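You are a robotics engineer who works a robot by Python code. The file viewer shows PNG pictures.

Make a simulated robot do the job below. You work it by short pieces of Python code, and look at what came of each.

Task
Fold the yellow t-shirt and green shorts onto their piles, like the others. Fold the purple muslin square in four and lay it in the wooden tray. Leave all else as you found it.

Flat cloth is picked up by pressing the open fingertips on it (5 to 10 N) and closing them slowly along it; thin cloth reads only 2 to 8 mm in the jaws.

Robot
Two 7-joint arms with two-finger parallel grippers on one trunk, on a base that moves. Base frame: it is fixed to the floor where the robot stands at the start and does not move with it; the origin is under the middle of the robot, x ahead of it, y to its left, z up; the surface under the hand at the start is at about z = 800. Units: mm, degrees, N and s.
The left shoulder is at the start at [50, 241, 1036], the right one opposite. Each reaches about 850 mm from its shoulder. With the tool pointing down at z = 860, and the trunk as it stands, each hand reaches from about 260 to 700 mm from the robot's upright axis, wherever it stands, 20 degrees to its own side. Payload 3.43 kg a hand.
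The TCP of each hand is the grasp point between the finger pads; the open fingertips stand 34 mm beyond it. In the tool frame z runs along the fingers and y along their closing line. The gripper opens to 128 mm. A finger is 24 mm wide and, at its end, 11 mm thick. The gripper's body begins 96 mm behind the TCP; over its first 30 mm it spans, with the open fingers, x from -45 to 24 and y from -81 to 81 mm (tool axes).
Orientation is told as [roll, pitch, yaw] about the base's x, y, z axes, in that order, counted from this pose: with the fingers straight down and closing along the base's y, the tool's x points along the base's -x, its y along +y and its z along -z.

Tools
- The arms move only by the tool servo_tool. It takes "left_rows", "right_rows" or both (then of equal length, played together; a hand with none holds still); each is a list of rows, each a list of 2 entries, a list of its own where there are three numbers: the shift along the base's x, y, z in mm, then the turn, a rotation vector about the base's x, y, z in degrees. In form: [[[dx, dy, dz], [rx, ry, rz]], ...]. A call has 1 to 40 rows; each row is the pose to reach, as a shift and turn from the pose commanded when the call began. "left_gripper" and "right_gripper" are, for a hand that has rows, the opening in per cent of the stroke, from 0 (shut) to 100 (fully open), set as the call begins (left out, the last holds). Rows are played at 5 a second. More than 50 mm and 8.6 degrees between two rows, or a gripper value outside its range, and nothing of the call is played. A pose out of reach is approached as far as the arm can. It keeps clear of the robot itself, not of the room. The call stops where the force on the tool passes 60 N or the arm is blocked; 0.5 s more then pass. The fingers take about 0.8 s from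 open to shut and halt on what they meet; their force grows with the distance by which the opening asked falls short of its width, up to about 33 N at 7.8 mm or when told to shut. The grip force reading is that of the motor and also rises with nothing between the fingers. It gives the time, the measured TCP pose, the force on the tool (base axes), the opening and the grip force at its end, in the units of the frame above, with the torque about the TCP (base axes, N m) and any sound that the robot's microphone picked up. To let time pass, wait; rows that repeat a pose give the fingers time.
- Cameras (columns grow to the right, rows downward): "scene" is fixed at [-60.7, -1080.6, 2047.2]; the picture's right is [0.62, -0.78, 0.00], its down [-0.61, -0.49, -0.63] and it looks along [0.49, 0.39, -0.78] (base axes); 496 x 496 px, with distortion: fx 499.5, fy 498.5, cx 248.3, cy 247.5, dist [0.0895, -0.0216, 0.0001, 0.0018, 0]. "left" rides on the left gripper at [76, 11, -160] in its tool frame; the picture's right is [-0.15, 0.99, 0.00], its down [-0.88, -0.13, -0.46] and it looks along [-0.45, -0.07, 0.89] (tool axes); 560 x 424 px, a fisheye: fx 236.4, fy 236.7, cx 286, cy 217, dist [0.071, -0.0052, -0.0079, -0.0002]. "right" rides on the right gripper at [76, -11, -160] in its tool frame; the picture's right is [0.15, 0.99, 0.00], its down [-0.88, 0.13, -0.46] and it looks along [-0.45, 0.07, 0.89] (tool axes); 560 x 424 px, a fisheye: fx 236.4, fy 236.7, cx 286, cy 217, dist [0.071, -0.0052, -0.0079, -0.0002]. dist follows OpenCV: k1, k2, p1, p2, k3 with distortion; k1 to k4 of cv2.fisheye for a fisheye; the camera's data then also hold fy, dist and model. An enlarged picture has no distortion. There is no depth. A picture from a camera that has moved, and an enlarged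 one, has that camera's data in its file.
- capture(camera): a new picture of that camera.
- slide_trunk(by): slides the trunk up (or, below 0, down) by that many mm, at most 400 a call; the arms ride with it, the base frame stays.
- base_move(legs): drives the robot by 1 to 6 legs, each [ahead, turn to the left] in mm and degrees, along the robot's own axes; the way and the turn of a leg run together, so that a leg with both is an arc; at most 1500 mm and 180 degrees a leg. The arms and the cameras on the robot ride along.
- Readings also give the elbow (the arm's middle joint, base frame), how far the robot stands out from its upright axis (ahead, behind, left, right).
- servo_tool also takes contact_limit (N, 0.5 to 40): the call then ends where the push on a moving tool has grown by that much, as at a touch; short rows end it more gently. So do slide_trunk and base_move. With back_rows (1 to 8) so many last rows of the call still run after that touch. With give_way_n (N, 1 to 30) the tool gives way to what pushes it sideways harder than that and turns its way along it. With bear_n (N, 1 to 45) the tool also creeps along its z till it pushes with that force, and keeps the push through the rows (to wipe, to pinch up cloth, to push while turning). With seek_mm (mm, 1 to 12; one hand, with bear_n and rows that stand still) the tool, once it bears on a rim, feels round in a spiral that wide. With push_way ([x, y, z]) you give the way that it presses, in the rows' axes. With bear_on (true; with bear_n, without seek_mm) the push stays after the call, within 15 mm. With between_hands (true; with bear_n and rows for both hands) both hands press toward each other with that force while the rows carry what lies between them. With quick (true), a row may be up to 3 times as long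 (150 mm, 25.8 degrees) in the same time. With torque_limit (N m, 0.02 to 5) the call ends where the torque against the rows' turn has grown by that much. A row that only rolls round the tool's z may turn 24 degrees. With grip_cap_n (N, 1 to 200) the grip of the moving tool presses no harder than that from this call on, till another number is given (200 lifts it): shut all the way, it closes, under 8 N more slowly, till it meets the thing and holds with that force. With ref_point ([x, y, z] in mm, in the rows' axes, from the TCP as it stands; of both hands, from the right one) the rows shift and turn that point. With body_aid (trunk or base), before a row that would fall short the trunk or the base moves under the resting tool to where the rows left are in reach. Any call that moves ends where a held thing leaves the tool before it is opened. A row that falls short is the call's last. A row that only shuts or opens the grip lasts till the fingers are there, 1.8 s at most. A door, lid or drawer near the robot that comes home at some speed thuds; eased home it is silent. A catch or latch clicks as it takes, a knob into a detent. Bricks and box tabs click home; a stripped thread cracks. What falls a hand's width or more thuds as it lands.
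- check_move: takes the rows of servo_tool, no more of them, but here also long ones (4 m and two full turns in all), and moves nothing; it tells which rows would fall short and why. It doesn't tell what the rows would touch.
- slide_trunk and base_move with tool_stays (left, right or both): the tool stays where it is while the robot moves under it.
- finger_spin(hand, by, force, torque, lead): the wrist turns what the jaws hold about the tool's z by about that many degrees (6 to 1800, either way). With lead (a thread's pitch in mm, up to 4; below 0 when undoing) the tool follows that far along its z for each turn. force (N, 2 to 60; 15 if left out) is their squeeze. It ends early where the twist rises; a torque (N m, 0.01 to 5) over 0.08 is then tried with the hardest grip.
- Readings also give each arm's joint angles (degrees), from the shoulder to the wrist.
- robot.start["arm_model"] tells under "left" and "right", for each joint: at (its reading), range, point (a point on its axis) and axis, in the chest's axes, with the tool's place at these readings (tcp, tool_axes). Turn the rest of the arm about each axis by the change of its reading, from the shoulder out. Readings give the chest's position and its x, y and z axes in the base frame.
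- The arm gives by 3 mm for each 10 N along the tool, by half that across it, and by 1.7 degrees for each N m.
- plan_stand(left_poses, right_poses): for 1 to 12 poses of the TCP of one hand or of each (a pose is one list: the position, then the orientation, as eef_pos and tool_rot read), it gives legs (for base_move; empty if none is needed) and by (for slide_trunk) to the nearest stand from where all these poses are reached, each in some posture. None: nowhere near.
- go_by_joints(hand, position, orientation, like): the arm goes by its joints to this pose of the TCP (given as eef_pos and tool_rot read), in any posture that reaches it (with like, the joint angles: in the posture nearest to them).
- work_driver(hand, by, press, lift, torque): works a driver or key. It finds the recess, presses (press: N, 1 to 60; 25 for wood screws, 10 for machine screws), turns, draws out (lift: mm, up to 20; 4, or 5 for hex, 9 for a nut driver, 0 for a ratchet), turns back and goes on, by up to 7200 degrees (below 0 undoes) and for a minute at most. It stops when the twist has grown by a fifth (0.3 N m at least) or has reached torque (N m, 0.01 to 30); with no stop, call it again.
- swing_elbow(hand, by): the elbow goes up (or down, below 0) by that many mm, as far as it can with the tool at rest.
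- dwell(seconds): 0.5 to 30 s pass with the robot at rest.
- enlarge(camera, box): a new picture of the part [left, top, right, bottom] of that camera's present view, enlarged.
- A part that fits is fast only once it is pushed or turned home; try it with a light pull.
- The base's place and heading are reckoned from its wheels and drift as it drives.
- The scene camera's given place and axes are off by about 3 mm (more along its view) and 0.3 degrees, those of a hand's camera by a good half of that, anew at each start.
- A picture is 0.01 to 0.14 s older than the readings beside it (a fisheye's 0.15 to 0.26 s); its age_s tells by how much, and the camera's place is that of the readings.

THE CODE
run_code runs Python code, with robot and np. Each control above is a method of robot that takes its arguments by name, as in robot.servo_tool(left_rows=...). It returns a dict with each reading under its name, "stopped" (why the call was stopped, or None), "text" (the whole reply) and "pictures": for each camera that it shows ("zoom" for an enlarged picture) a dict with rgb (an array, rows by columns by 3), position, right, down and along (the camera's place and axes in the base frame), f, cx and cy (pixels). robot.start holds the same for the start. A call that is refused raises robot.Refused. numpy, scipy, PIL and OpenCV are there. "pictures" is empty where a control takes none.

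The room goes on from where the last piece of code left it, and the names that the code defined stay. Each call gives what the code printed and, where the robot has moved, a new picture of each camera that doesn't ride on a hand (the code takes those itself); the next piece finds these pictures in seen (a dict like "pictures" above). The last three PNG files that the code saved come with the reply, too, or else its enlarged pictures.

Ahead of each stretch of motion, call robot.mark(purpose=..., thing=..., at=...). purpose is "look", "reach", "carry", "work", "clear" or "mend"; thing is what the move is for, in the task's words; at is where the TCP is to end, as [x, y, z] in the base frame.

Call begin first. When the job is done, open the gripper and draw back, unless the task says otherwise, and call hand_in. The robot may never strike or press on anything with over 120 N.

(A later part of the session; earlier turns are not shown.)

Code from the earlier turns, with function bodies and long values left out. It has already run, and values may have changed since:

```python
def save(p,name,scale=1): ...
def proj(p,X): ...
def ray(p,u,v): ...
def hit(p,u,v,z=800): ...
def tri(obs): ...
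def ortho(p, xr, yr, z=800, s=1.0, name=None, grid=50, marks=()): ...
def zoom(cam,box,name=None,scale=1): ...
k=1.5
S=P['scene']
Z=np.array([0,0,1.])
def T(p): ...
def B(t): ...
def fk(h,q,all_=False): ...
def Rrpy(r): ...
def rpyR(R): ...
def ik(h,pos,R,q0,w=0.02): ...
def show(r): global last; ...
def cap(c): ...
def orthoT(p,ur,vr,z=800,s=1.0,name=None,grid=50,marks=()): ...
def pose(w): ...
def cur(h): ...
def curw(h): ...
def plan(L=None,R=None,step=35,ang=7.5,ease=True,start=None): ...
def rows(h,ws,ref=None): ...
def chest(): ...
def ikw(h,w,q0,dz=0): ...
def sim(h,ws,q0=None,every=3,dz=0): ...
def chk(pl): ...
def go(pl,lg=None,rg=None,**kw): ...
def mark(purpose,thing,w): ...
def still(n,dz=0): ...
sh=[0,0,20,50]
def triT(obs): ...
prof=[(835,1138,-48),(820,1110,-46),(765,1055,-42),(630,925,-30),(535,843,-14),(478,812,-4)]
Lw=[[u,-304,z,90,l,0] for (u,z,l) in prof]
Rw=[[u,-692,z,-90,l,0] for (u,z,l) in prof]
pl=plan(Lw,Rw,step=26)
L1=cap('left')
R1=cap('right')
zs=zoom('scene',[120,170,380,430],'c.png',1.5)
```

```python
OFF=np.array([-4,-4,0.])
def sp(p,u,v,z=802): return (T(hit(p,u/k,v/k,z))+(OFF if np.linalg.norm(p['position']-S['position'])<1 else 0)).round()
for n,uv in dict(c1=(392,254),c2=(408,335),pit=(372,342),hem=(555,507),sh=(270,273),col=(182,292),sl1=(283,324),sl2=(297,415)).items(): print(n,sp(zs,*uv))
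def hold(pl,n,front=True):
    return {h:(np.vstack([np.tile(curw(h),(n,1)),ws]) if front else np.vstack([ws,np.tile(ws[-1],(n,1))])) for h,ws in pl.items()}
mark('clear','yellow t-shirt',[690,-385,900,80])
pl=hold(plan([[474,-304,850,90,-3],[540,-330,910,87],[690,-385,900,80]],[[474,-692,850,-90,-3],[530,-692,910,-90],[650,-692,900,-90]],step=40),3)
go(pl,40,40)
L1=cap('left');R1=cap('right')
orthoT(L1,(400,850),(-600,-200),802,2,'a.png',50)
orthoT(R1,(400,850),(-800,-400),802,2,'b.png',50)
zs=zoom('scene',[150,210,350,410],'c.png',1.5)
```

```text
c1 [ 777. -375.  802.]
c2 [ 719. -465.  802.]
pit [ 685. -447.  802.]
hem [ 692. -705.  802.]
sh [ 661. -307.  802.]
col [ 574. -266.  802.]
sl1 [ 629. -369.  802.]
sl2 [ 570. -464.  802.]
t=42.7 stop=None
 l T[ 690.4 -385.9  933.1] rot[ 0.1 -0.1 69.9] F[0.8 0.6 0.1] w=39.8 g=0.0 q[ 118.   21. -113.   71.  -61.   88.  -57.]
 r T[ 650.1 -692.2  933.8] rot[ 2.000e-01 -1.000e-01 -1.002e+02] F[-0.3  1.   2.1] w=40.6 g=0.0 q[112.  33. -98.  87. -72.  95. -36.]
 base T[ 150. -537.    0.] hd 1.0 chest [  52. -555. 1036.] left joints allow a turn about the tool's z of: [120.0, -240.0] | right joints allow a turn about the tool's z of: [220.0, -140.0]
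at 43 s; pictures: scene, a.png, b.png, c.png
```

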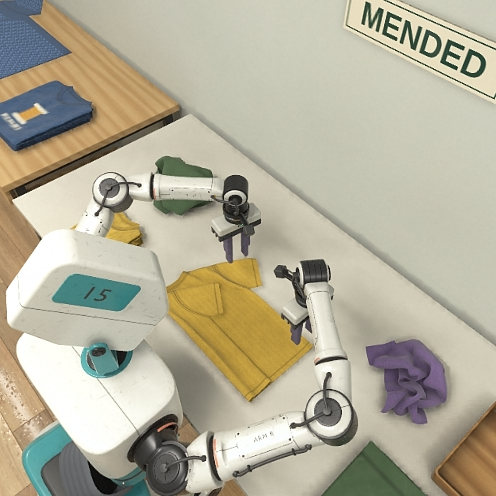

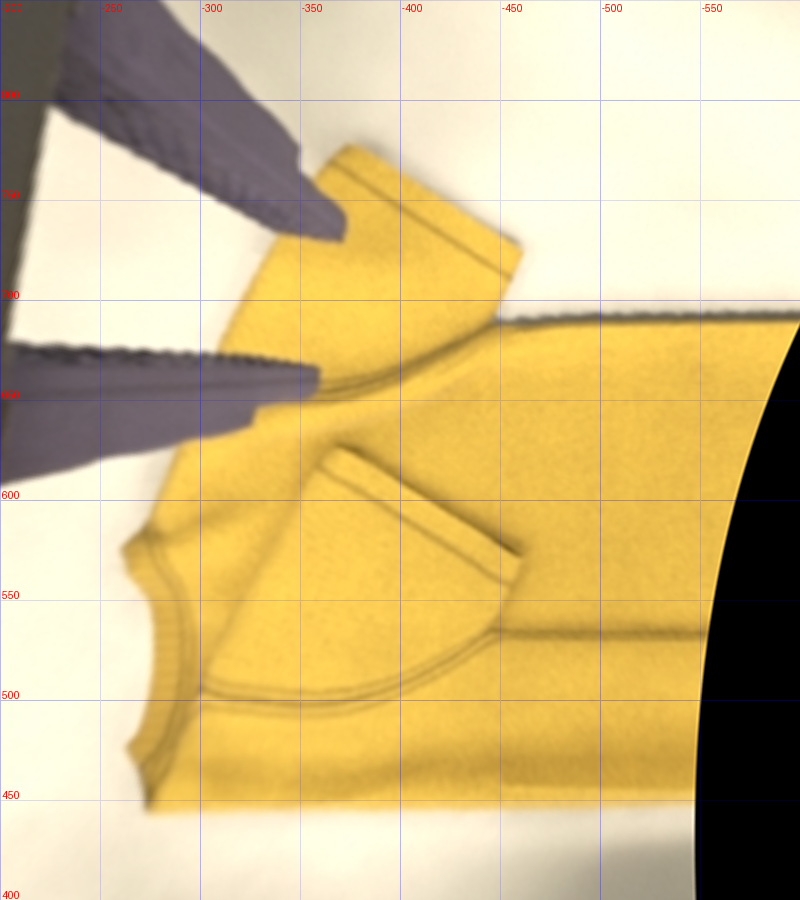

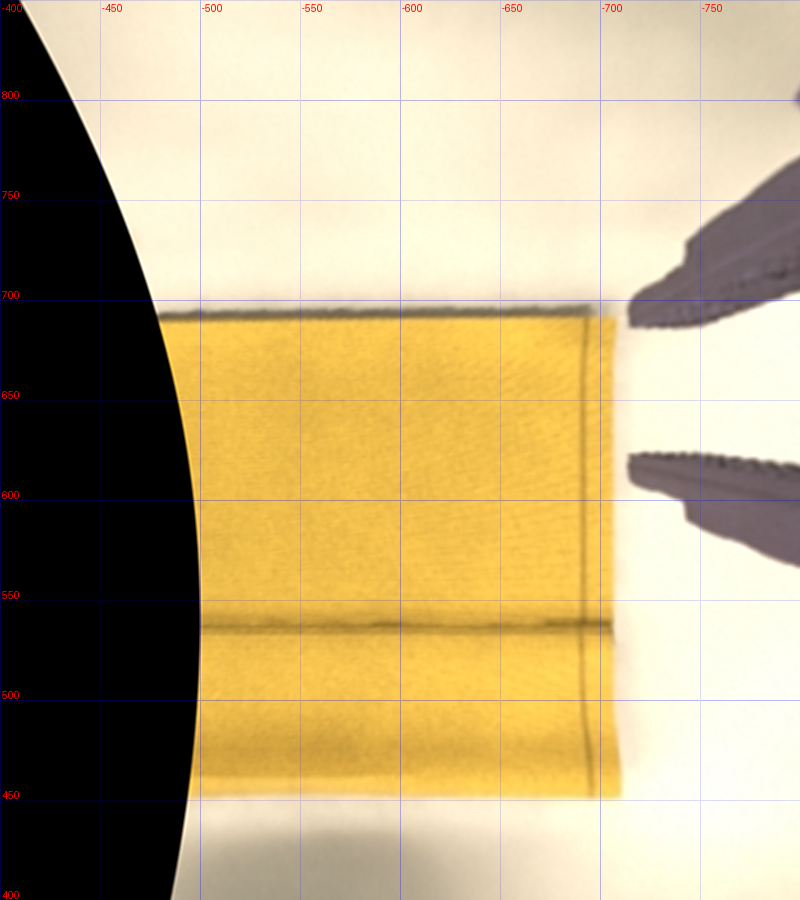

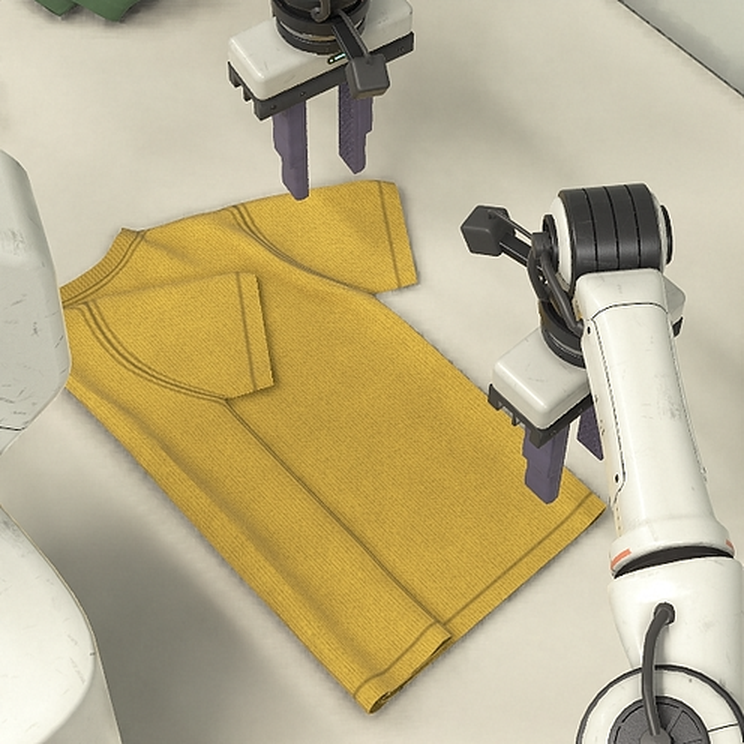

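```python
def pinch(hs,n=7,force=7,dz=-7):
    kw={h+'_rows':still(4,dz) for h in hs}
    r=robot.servo_tool(**kw,bear_n=force); show(r)
    kw={h+'_rows':still(n) for h in hs}; kw.update({h+'_gripper':0 for h in hs})
    return show(robot.servo_tool(**kw,bear_n=force,grip_cap_n=33))
gL=[743,-392,811,80]; gR=[664,-690,811,-90]
mark('reach','yellow t-shirt',gL)
pl=plan([[738,-392,845,80],gL],[[662,-690,845,-90],gR],step=35); chk(pl)
go(pl,37,37)
pinch(['left','right'])
L1=cap('left');R1=cap('right')
orthoT(L1,(400,850),(-600,-200),802,2,'a.png',50)
orthoT(R1,(400,850),(-800,-400),802,2,'b.png',50)
zs=zoom('scene',[150,210,350,410],'c.png',1.5)
```

```text
check 5 every row is in reach
t=44.3 stop=None
 l T[ 743.1 -390.8  845.3] rot[-0.1  0.2 69.5] F[ 2.2 -0.2 -0.3] w=36.7 g=0.0 q[ 106.   14. -115.   56.  -65.   82.  -65.]
 r T[ 663.8 -689.9  845. ] rot[  -0.2    0.2 -100.2] F[0.5 0.7 1.3] w=37.4 g=0.0 q[ 103.   33. -101.   87.  -78.   87.  -36.]
 base T[ 150. -537.    0.] hd 1.0 chest [  52. -555. 1036.] left joints allow a turn about the tool's z of: [110.0, -240.0] | right joints allow a turn about the tool's z of: [210.0, -130.0]
t=45.3 stop=None
 l T[ 743.1 -390.9  835.9] rot[-0.4  0.3 69.5] F[ 0.9 -0.4  7.9] w=36.7 g=0.0 q[ 105.   14. -115.   57.  -66.   81.  -64.]
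 r T[ 663.3 -689.9  836.9] rot[-1.000e-01  2.000e-01 -1.002e+02] F[ 0.7 -0.4  4.1] w=37.4 g=0.1 q[ 102.   33. -101.   88.  -79.   86.  -36.]
 base T[ 150. -537.    0.] hd 1.0 chest [  52. -555. 1036.] left joints allow a turn about the tool's z of: [110.0, -240.0] | right joints allow a turn about the tool's z of: [210.0, -130.0]
t=51.7 stop=None
 l T[ 742.9 -391.2  836.2] rot[-0.5  0.1 69.7] F[1.8 0.5 7.2] w=3.5 g=33.4 q[ 105.   14. -115.   57.  -66.   81.  -64.]
 r T[ 663.2 -690.   836.8] rot[   0.2    0.  -100.5] F[0.8 0.  7.1] w=4.3 g=4.6 q[ 102.   33. -101.   88.  -80.   86.  -35.]
 base T[ 150. -537.    0.] hd 1.0 chest [  52. -555. 1036.] left joints allow a turn about the tool's z of: [110.0, -240.0] | right joints allow a turn about the tool's z of: [210.0, -130.0]
at 52 s; pictures: scene, a.png, b.png, c.png
```

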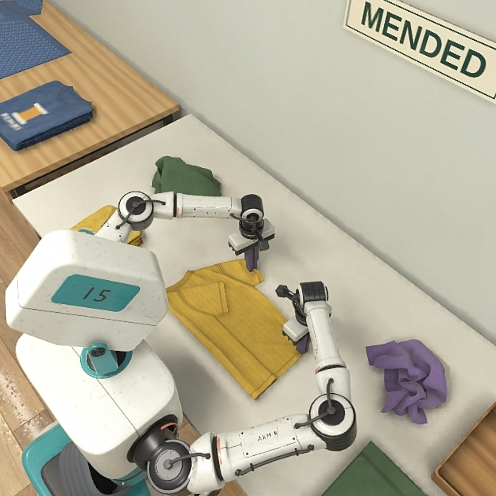

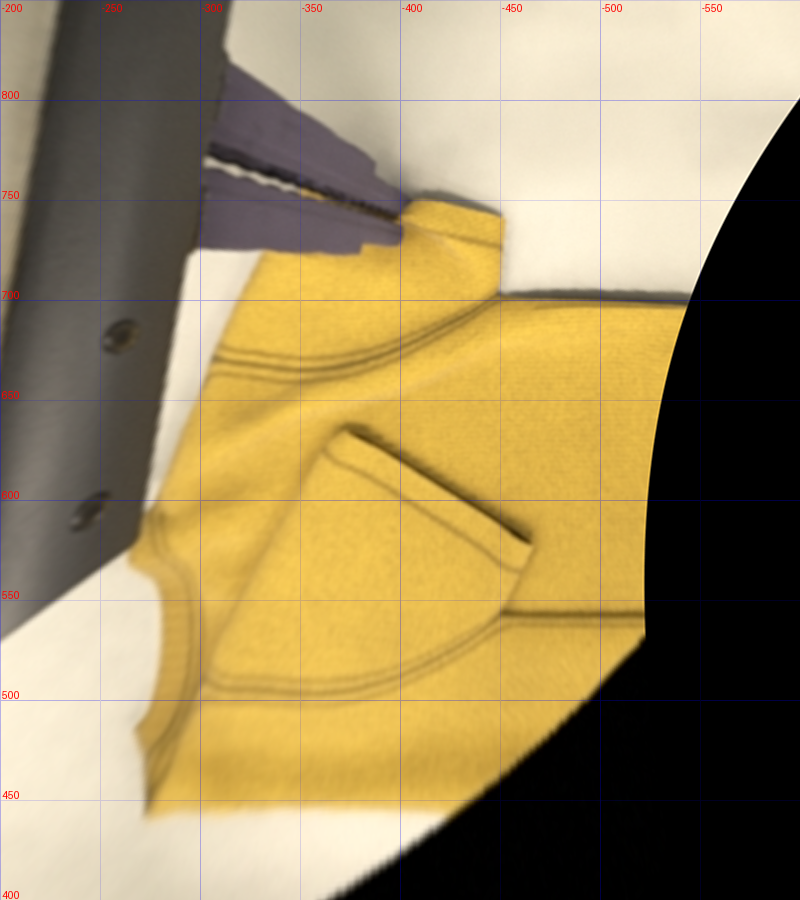

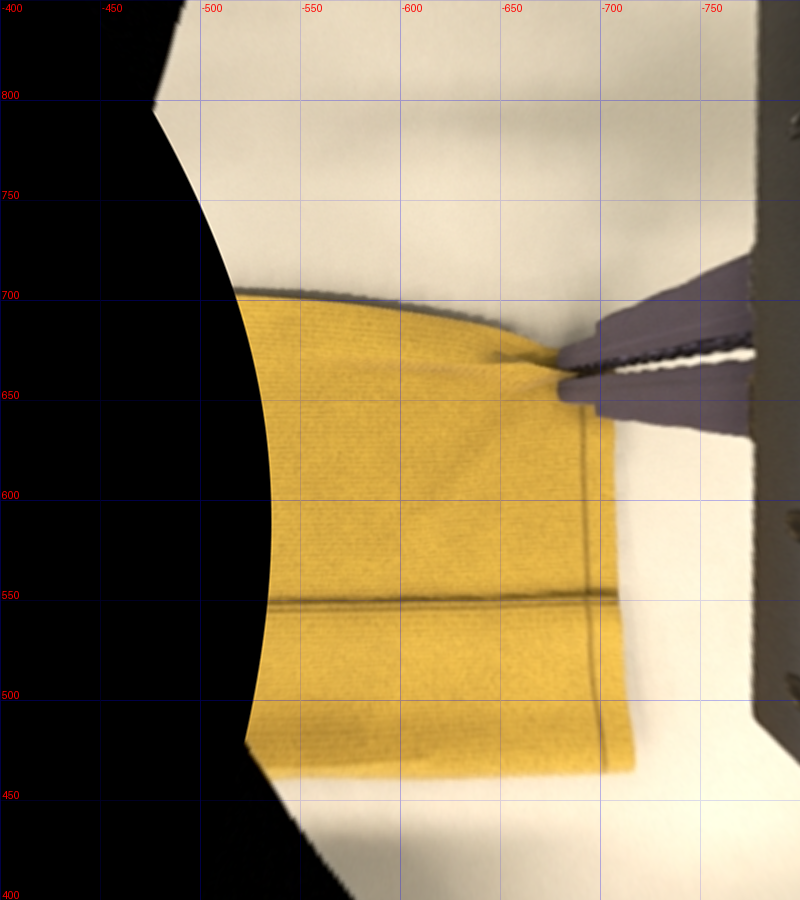

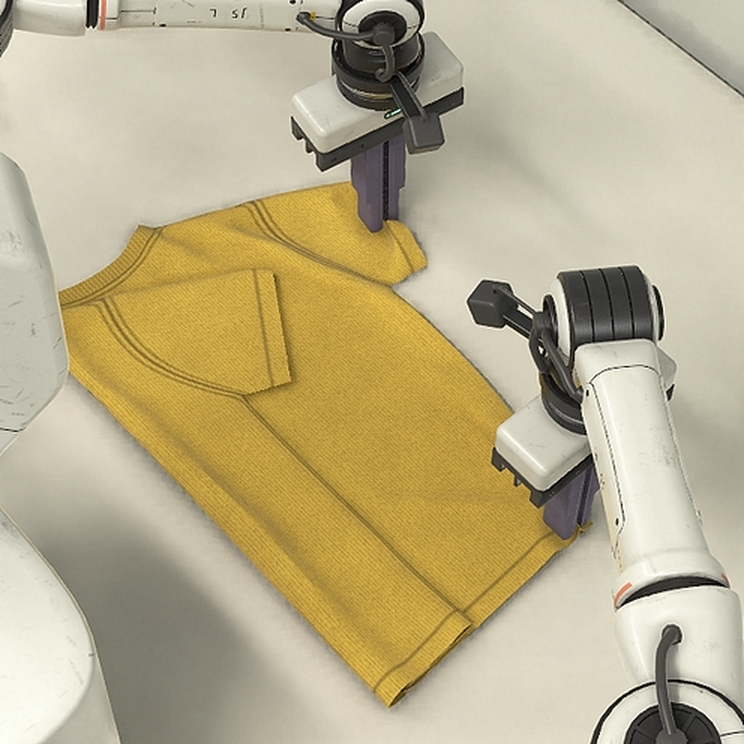

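```python
Lw=[[735,-390,835,80,-2],[700,-388,878,83,-8],[635,-388,898,88,-15],[565,-388,875,92,-21],[517,-388,828,95,-25]]
Rw=[[663,-691,815,-90,-3],[658,-693,832,-90,-12],[640,-693,842,-90,-24],[620,-693,836,-90,-35],[606,-693,823,-90,-42]]
mark('work','yellow t-shirt',Lw[-1])
pl=plan(Lw,Rw,step=24); chk(pl)
go(pl,0,0,grip_cap_n=200)
L1=cap('left');R1=cap('right');save(L1,'a.png',1.5);save(R1,'b.png',1.5)
zs=zoom('scene',[150,210,350,410],'c.png',1.5)
```

```text
check 15 every row is in reach
t=55.1 stop=None
 l T[ 502.5 -387.9  855.3] rot[-24.    2.2  84.2] F[ 0.6  1.9 -1.4] w=3.5 g=32.6 q[ 132.   37. -122.  143.  -98.   66.   17.]
 r T[ 583.3 -693.1  845.7] rot[ 4.180e+01  1.000e-01 -1.005e+02] F[0.  1.3 1.8] w=2.3 g=32.9 q[ 106.   47. -110.  142. -132.   83.   13.]
 base T[ 150. -537.    0.] hd 1.0 chest [  52. -555. 1037.] left joints allow a turn about the tool's z of: [190.0, -150.0] | right joints allow a turn about the tool's z of: [200.0, -210.0]
at 56 s; pictures: scene, a.png, b.png, c.png
```

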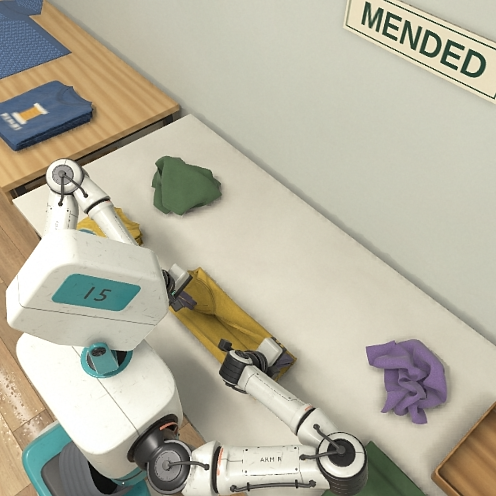

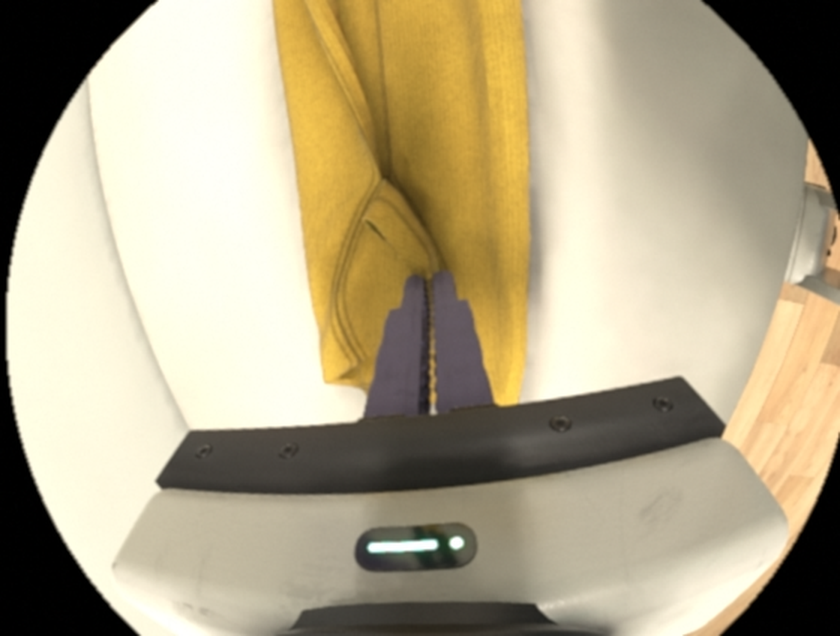

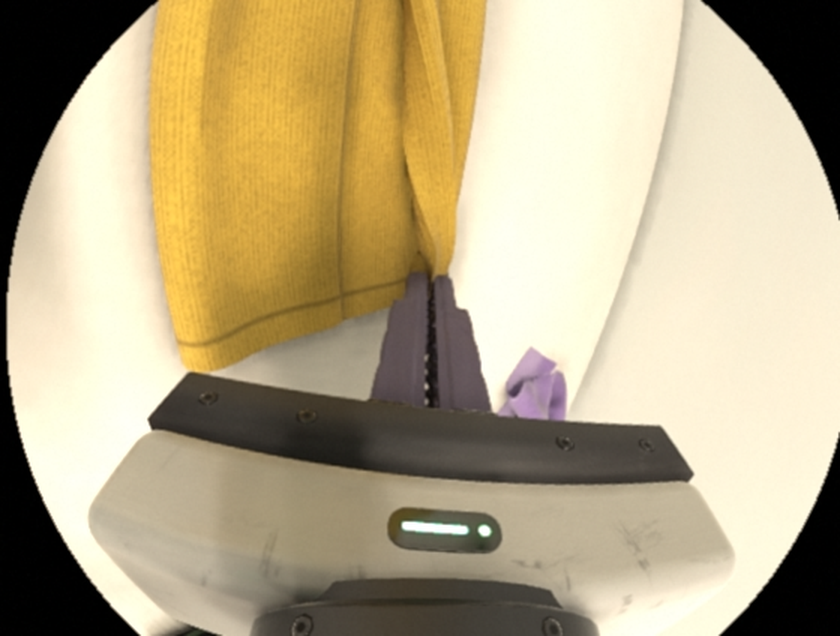

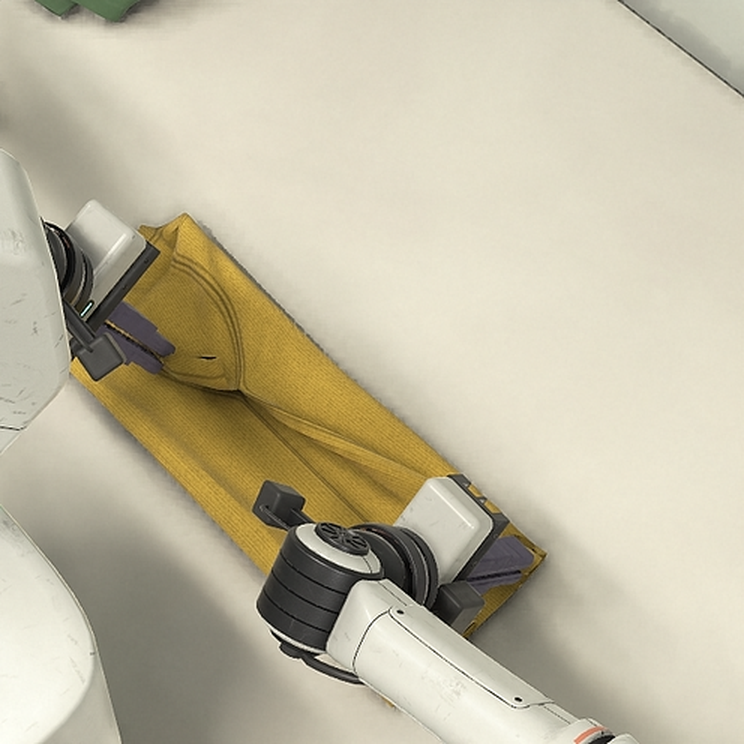

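```python
mark('clear','yellow t-shirt',[560,-730,930,-60])
pl=hold(plan([[508,-386,850,95,-22],[530,-330,910,95,-8],[560,-230,950,95,0]],[[592,-693,845,-90,-40],[575,-705,895,-88,-20],[565,-740,930,-70,0]],step=40),3)
go(pl,30,30)
L1=cap('left');R1=cap('right')
orthoT(R1,(380,750),(-800,-400),804,2,'b.png',50)
zs=zoom('scene',[150,230,330,410],'c.png',1.5)
orthoT(zs,(380,750),(-800,-200),804,2,'a.png',50)
```

```text
t=63.5 stop=None
 l T[ 559.9 -229.7  984.2] rot[-0.5  0.1 84.6] F[ 1.2 -0.9 -0.3] w=29.6 g=0.1 q[ 139.   55. -119.  103.  -62.   97.  -44.]
 r T[ 565.4 -739.8  964.5] rot[  0.    0.2 -79.9] F[-0.3 -0.3  2.3] w=30.4 g=0.0 q[118.  48. -94. 106. -67. 100. -49.]
 base T[ 150. -537.    0.] hd 1.0 chest [  53. -555. 1036.] left joints allow a turn about the tool's z of: [130.0, -220.0] | right joints allow a turn about the tool's z of: [240.0, -120.0]
at 64 s; pictures: scene, b.png, c.png, a.png
```

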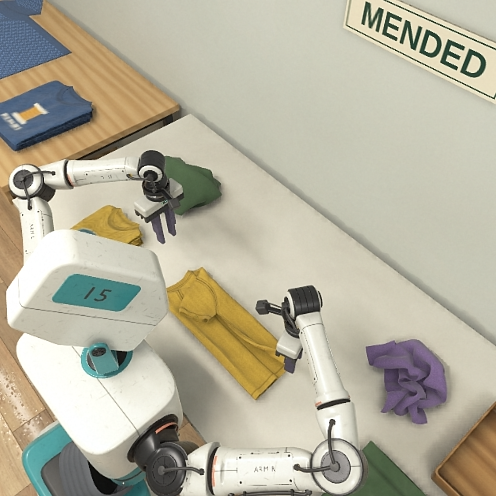

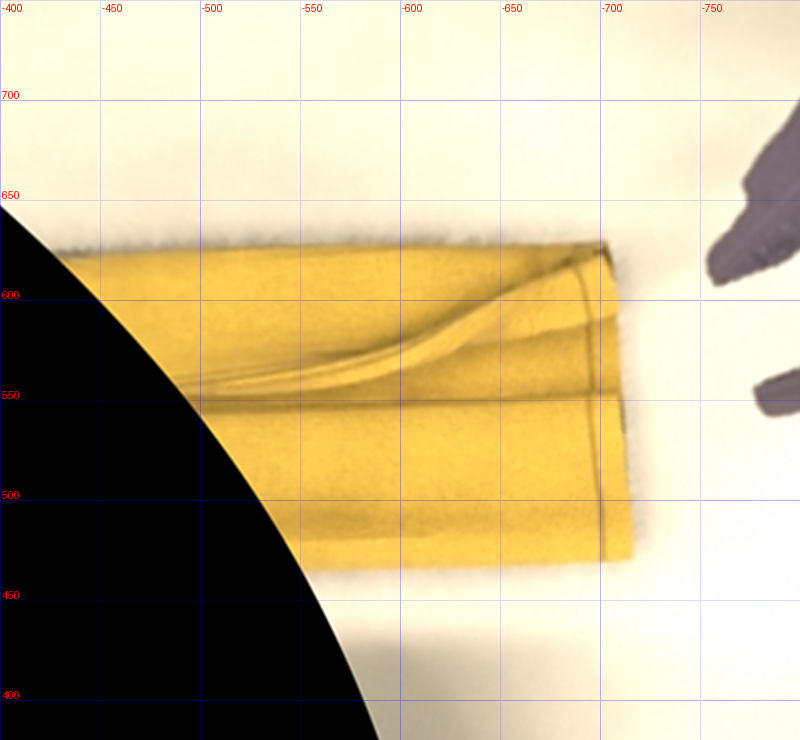

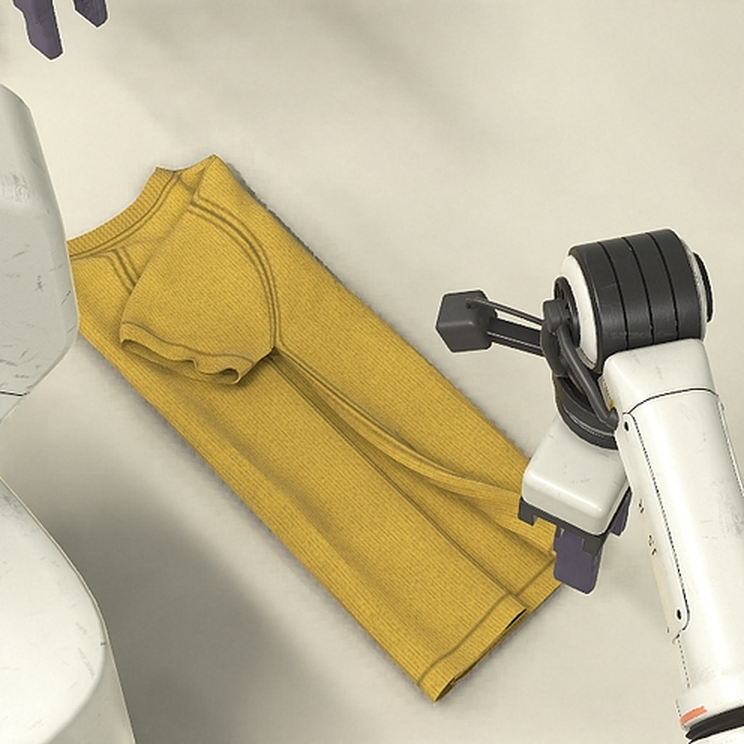

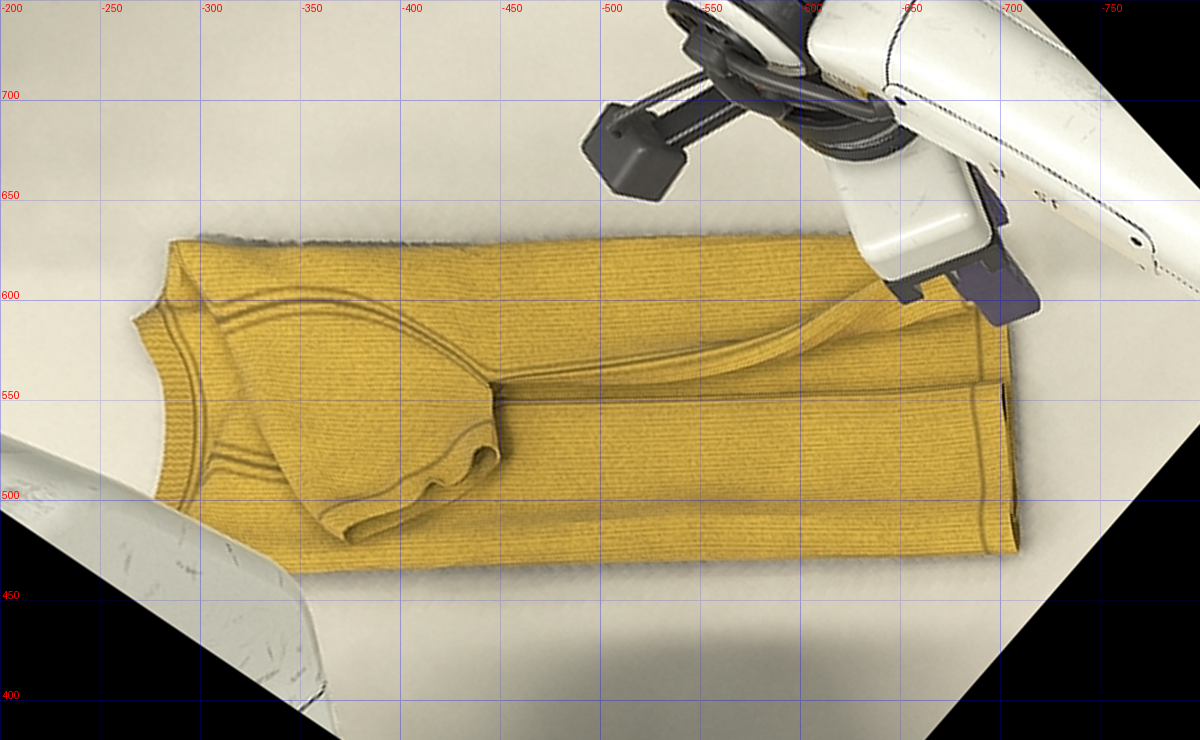

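```python
print(proj(R1,B([600,-690,806])))
zr=zoom('right',[200,60,350,190],'a.png',1.6)
print(proj(L1,B([540,-380,806])))
save(L1,'b.png',1.5)
zs=zoom('scene',[235,320,305,410],'c.png',1.5)
```

```text
[325.98270803 142.16357345]
[295.11976982  48.16707516]
at 64 s; pictures: a.png, b.png, c.png
```

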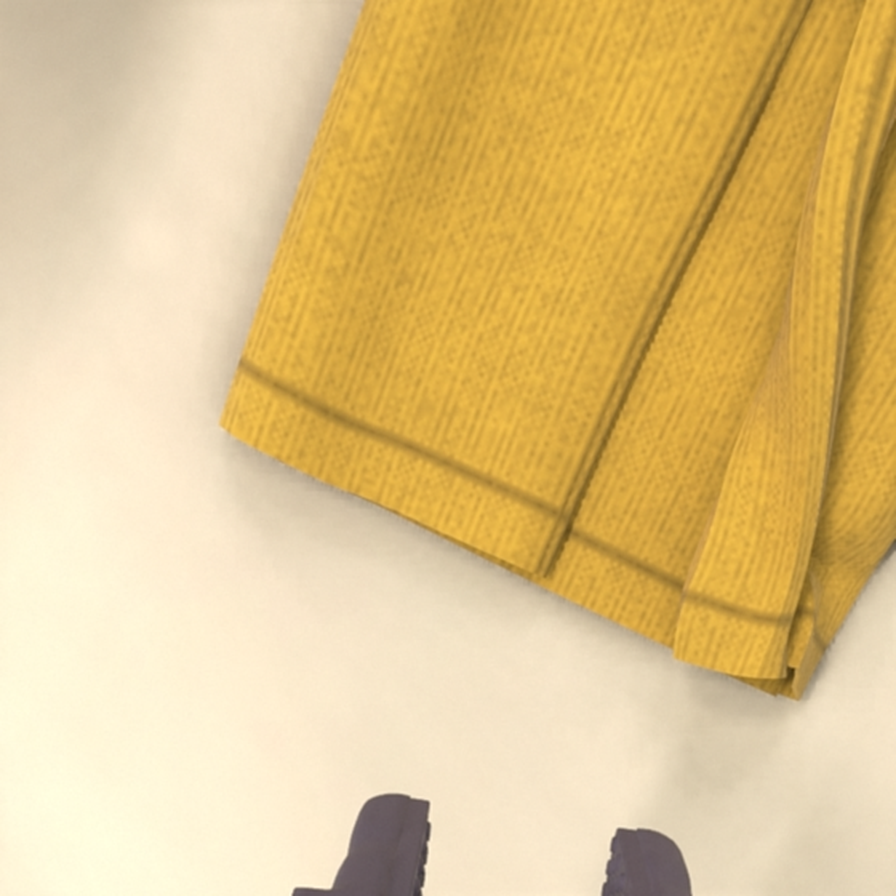

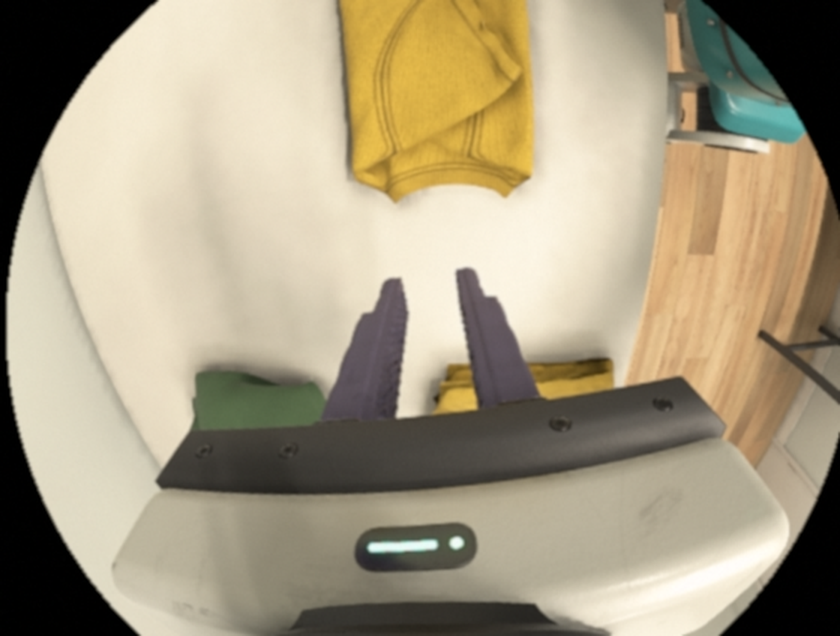

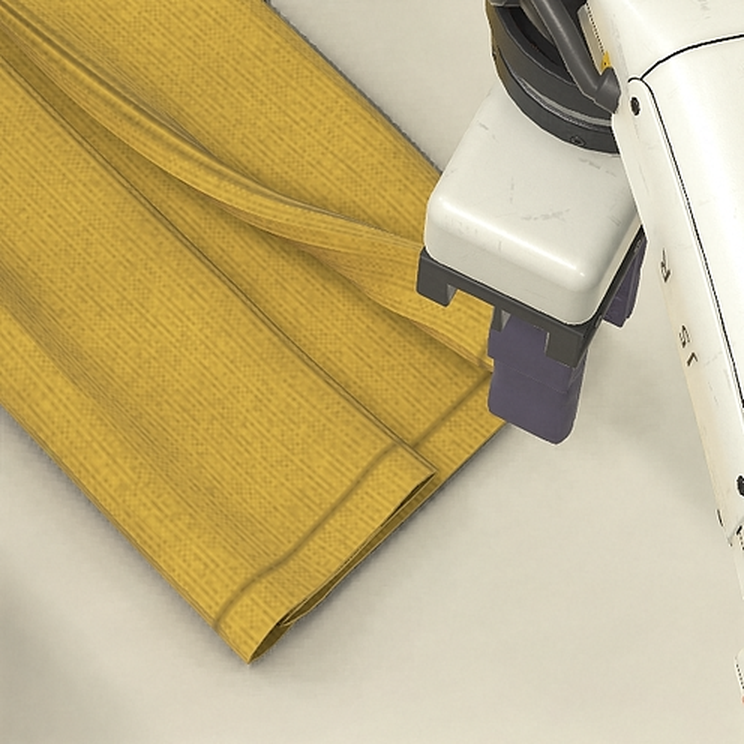

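```python
mark('work','yellow t-shirt',[578,-725,812,-90])
pl=plan(R=[[596,-620,865,-88],[598,-585,816,-90],[584,-600,810,-90],[574,-650,810,-90],[570,-700,810,-90],[568,-728,814,-90],[562,-790,880,-90],[555,-860,930,-90]],step=20); chk(pl)
go(pl,rg=0)
R1=cap('right')
zs=zoom('scene',[150,230,330,410],'c.png',1.5)
orthoT(zs,(380,750),(-800,-200),804,2,'a.png',50)
```

```text
check 28 every row is in reach
t=69.6 stop=None
 l T[ 559.4 -230.   983.9] rot[-0.6 -0.1 84.7] F[0.5 0.7 0.5] w=29.6 g=0.1 q[ 139.   55. -119.  103.  -62.   97.  -44.]
 r T[ 555.2 -860.6  963.9] rot[-2.000e-01  1.000e-01 -1.003e+02] F[0.4 0.4 1. ] w=0.0 g=23.0 q[ 123.   65. -100.  107.  -70.  105.  -46.]
 base T[ 150. -537.    0.] hd 1.0 chest [  52. -555. 1036.] right joints allow a turn about the tool's z of: [220.0, -130.0]
at 70 s; pictures: scene, c.png, a.png
```

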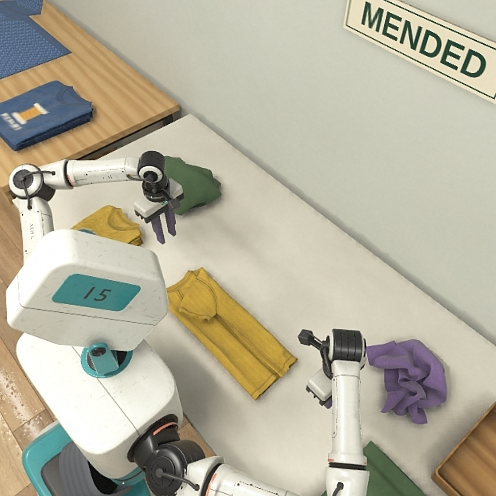

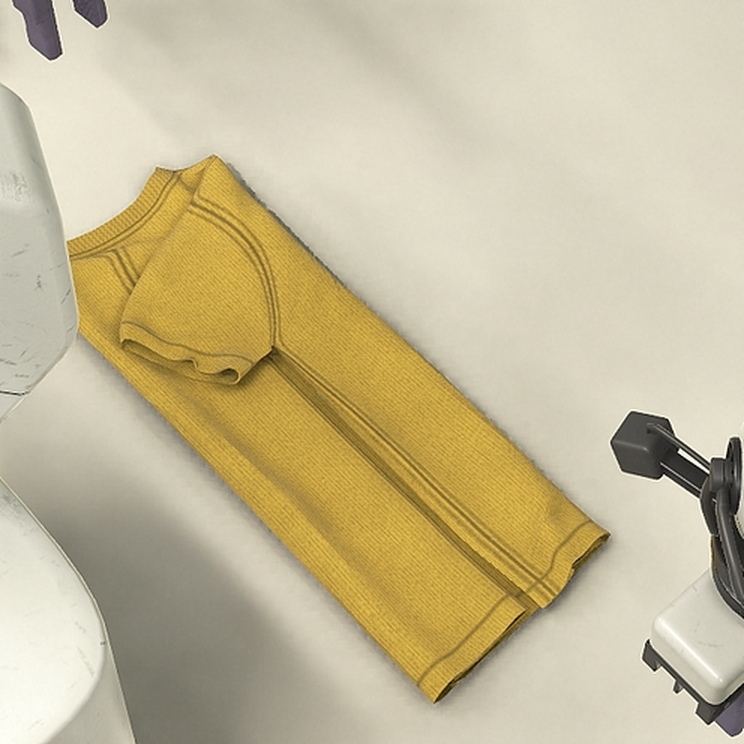

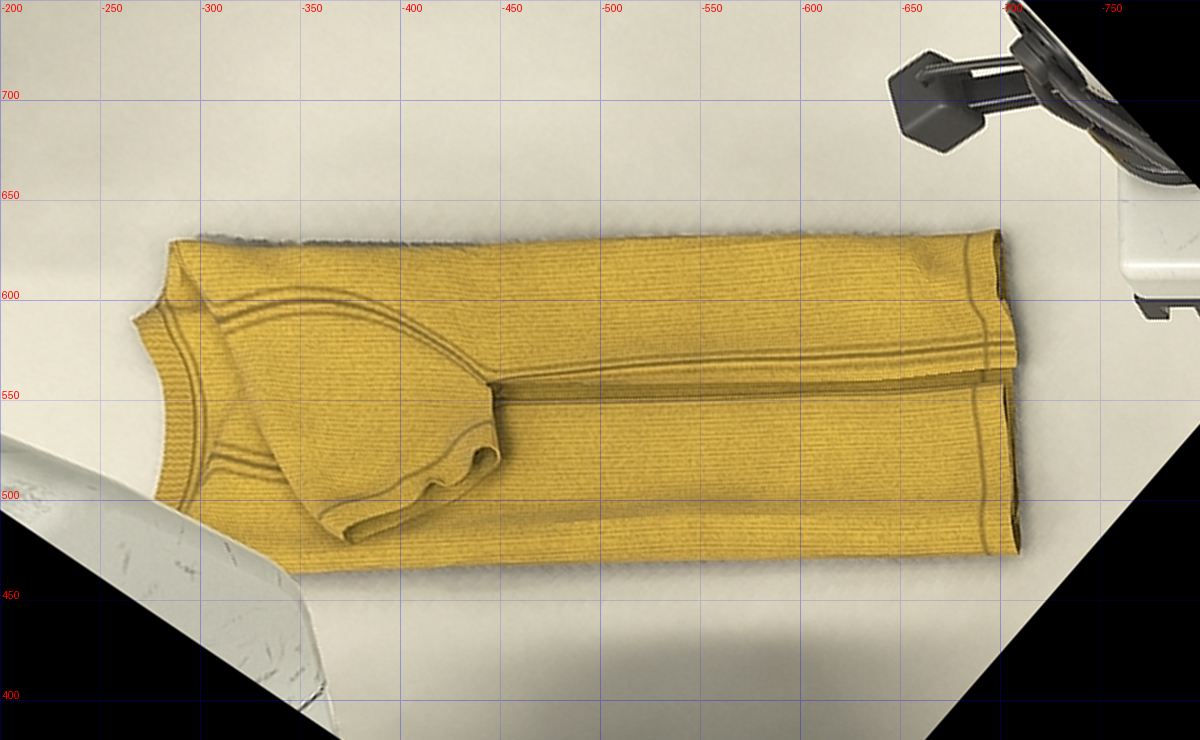

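```python
mark('reach','yellow t-shirt',[556,-689,813,0])
gL=[556,-689,814,0]
pl=plan(L=[[556,-330,900,45],[545,-395,835,22],[535,-405,816,20],[488,-432,815,20],[490,-470,850,18],[540,-630,870,5],[556,-686,840,0],gL],step=32); chk(pl); sim('left',pl['left'],every=6)
go(pl,lg=31)
L1=cap('left')
orthoT(L1,(420,700),(-800,-400),803,2.5,'b.png',50,[gL])
zs=zoom('scene',[150,230,330,410],'c.png',1.5)
```

```text
check 24 every row is in reach
l 0 [ 560 -236  949   91   -1    0] q [ 138   55 -118  103  -62   97  -47] e0.0 elb [ 327  -49 1174] wr [ 557 -237 1219]
l 6 [ 556 -325  903   47    0    0] q [ 128   45 -112  109  -63   88  -76] e0.0 elb [ 377  -83 1174] wr [ 556 -325 1173]
l 12 [ 492 -425  815   20    0    0] q [ 119   32 -110  123  -71   74  -78] e0.0 elb [ 435 -140 1161] wr [ 492 -425 1085]
l 18 [ 526 -589  869    9    0    0] q [ 117    3 -101   92  -63   81  -88] e0.0 elb [ 473 -295 1176] wr [ 526 -589 1139]
l 23 [ 556 -689  814    0    0    0] q [ 108  -18 -103   65  -66   81 -102] e0.0 elb [ 474 -402 1123] wr [ 556 -689 1084]
t=75.2 stop=None
 l T[ 556.7 -689.1  848.4] rot[  0.2   0.2 -10.4] F[1.4 0.3 0.7] w=29.6 g=0.1 q[ 103.  -17.  -97.   64.  -74.   86. -101.]
 r T[ 555.2 -860.4  964. ] rot[  -0.2    0.  -100.3] F[-1.3  1.   0.9] w=0.0 g=23.2 q[ 123.   65. -100.  107.  -70.  105.  -46.]
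 base T[ 150. -537.    0.] hd 1.0 chest [  52. -555. 1036.] left joints allow a turn about the tool's z of: [70.0, -30.0]
at 75 s; pictures: scene, b.png, c.png
```

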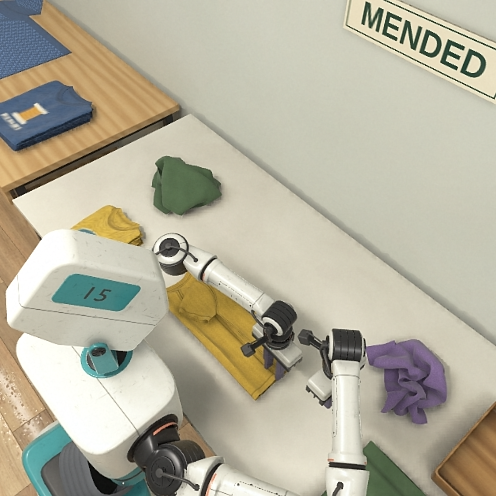

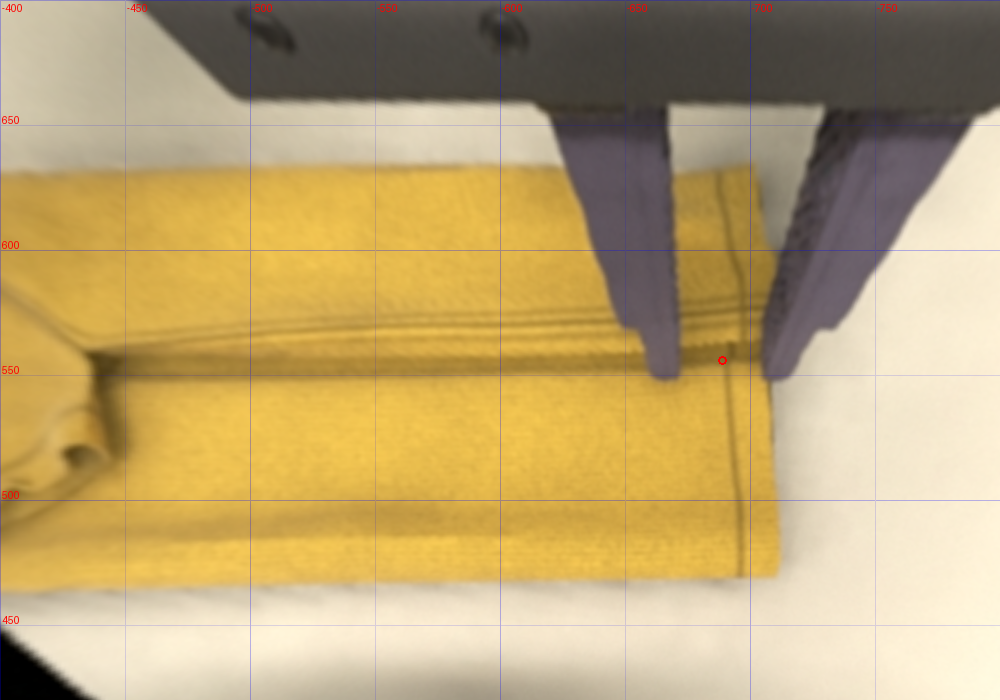

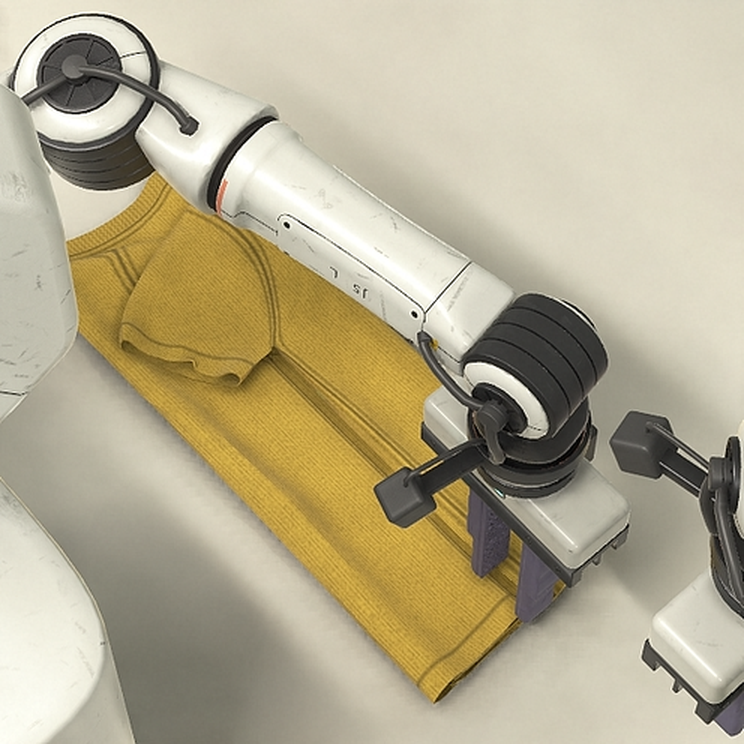

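```python
def pinch(hs,n=6,force=7,dz=-7,shift=None,npress=4):
    kw={h+'_rows':[[(B([*(shift[h] if shift else (0,0)),0])+dz*Z).round(2).tolist(),[0,0,0]]]*npress for h in hs}
    r=robot.servo_tool(**kw,bear_n=force); show(r)
    kw={h+'_rows':still(n) for h in hs}; kw.update({h+'_gripper':0 for h in hs})
    return show(robot.servo_tool(**kw,bear_n=force,grip_cap_n=33))
pinch(['left'],shift={'left':(1,2.5)},dz=-8)
L1=cap('left')
orthoT(L1,(420,700),(-800,-400),803,2.5,'b.png',50,[gL])
zs=zoom('scene',[150,230,330,410],'c.png',1.5)
zl=zoom('left',[220,110,360,250],'a.png',1.3)
```

```text
t=76.2 stop=None
 l T[ 557.1 -687.   838.1] rot[ -0.1   0.2 -10.3] F[-0.8 -0.5  7.6] w=29.6 g=0.0 q[ 102.  -17.  -97.   65.  -75.   85. -101.]
 r T[ 554.9 -860.3  964. ] rot[  -0.2    0.  -100.4] F[-0.8  0.6  1.3] w=0.0 g=23.4 q[ 123.   65. -100.  107.  -70.  105.  -46.]
 base T[ 150. -537.    0.] hd 1.0 chest [  52. -555. 1037.] left joints allow a turn about the tool's z of: [70.0, -60.0]
t=82.4 stop=None
 l T[ 558.  -686.6  838.1] rot[  0.2   0.2 -10.4] F[ 0.4 -0.2  7.5] w=4.3 g=10.3 q[ 102.  -17.  -97.   65.  -75.   85. -101.]
 r T[ 555.  -860.2  964.2] rot[  -0.2    0.  -100.4] F[-0.7  0.6  1.4] w=0.0 g=22.9 q[ 123.   65. -100.  107.  -70.  105.  -46.]
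 base T[ 150. -537.    0.] hd 1.0 chest [  52. -555. 1036.] left joints allow a turn about the tool's z of: [70.0, -70.0]
at 82 s; pictures: scene, b.png, c.png, a.png
```

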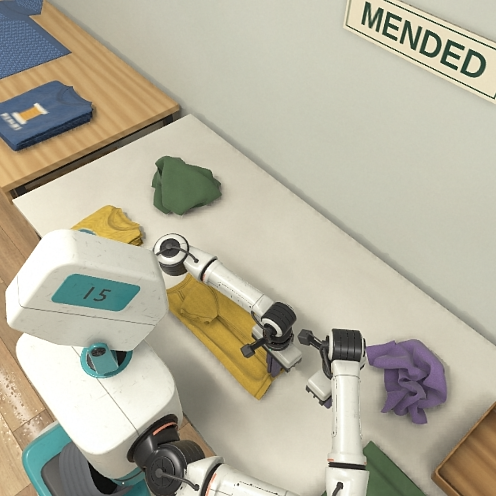

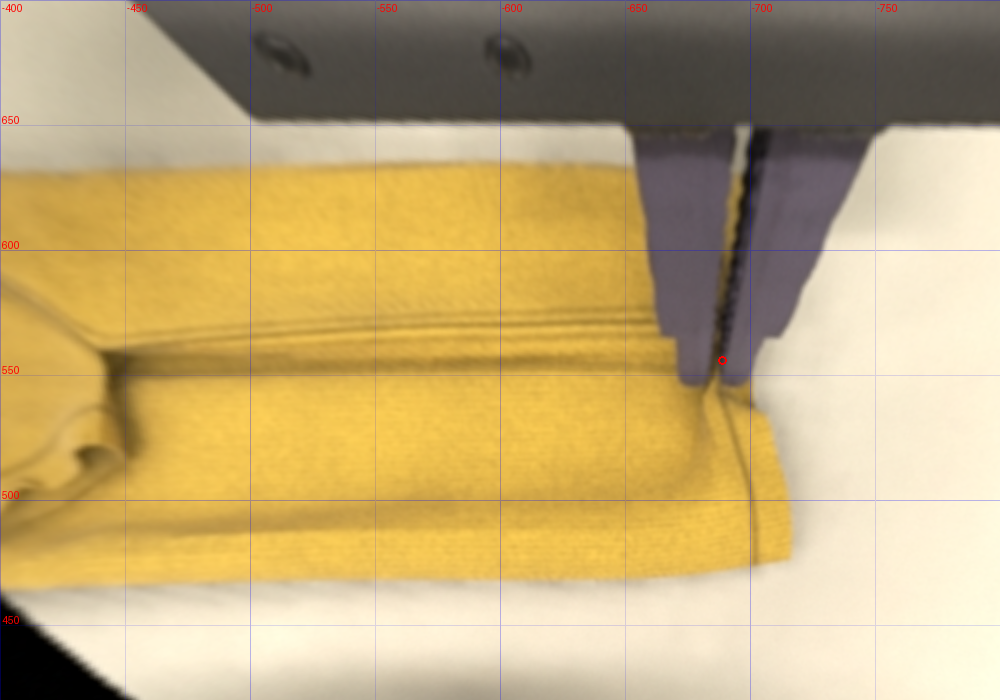

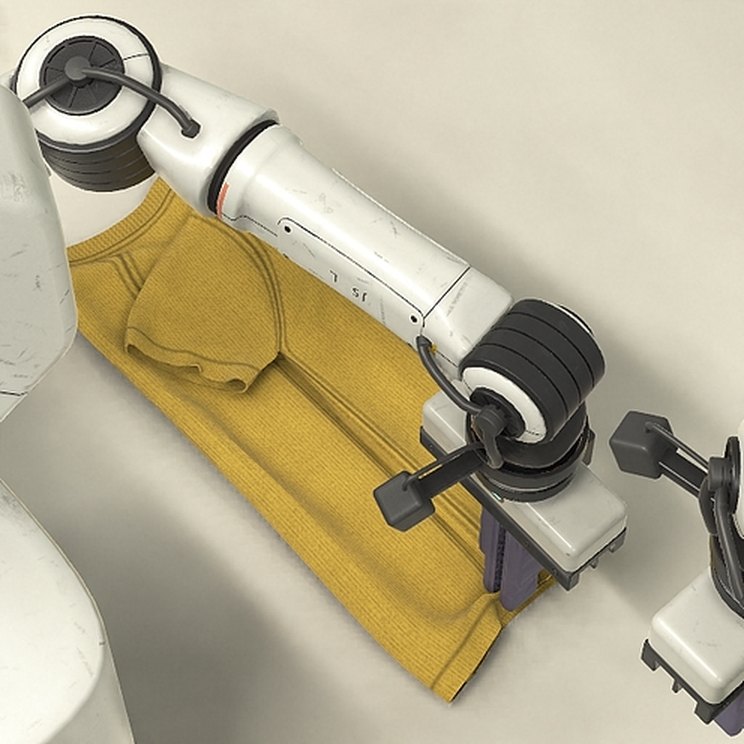

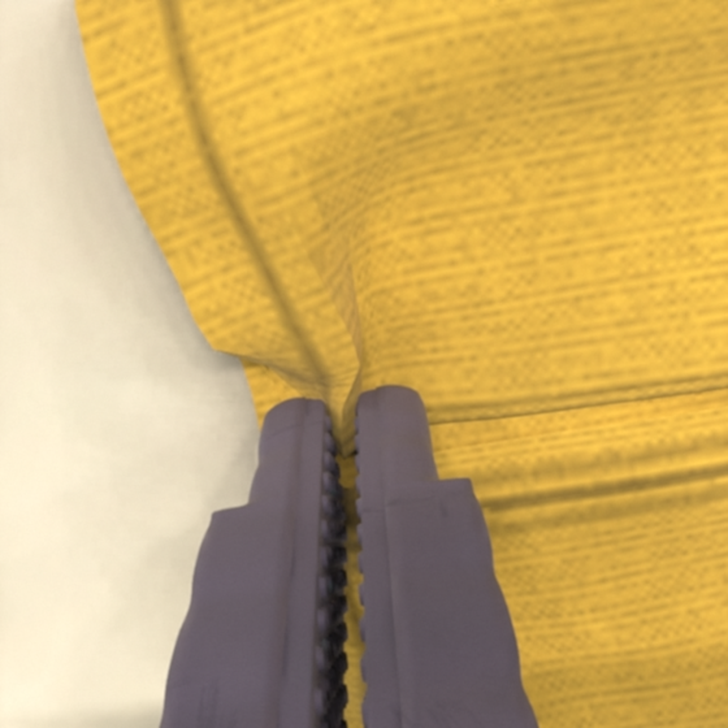

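```python
mark('work','yellow t-shirt',[548,-325,830,0,0,52])
pl=plan(L=[[558,-682,825,0,0,2],[557,-655,868,0,0,8]],step=22); chk(pl)
go(pl,lg=0,grip_cap_n=200)
L1=cap('left');save(L1,'a.png',1.5)
R1=cap('right');save(R1,'b.png',1.5)
zs=zoom('scene',[220,310,320,410],'c.png',1.5)
```

```text
check 5 every row is in reach
t=83.9 stop=None
 l T[ 556.3 -650.2  899.4] rot[ -7.8  -0.1 -10.3] F[ 1.7 -1.2  0.5] w=4.3 g=10.1 q[106.  -3. -91.  80. -73.  84. -98.]
 r T[ 555.2 -860.6  963.9] rot[-2.000e-01  1.000e-01 -1.004e+02] F[-0.6  0.7  0.8] w=0.0 g=22.8 q[ 123.   65. -100.  107.  -70.  106.  -46.]
 base T[ 150. -537.    0.] hd 1.0 chest [  52. -556. 1036.] left joints allow a turn about the tool's z of: [70.0, -290.0]
at 84 s; pictures: scene, a.png, b.png, c.png
```

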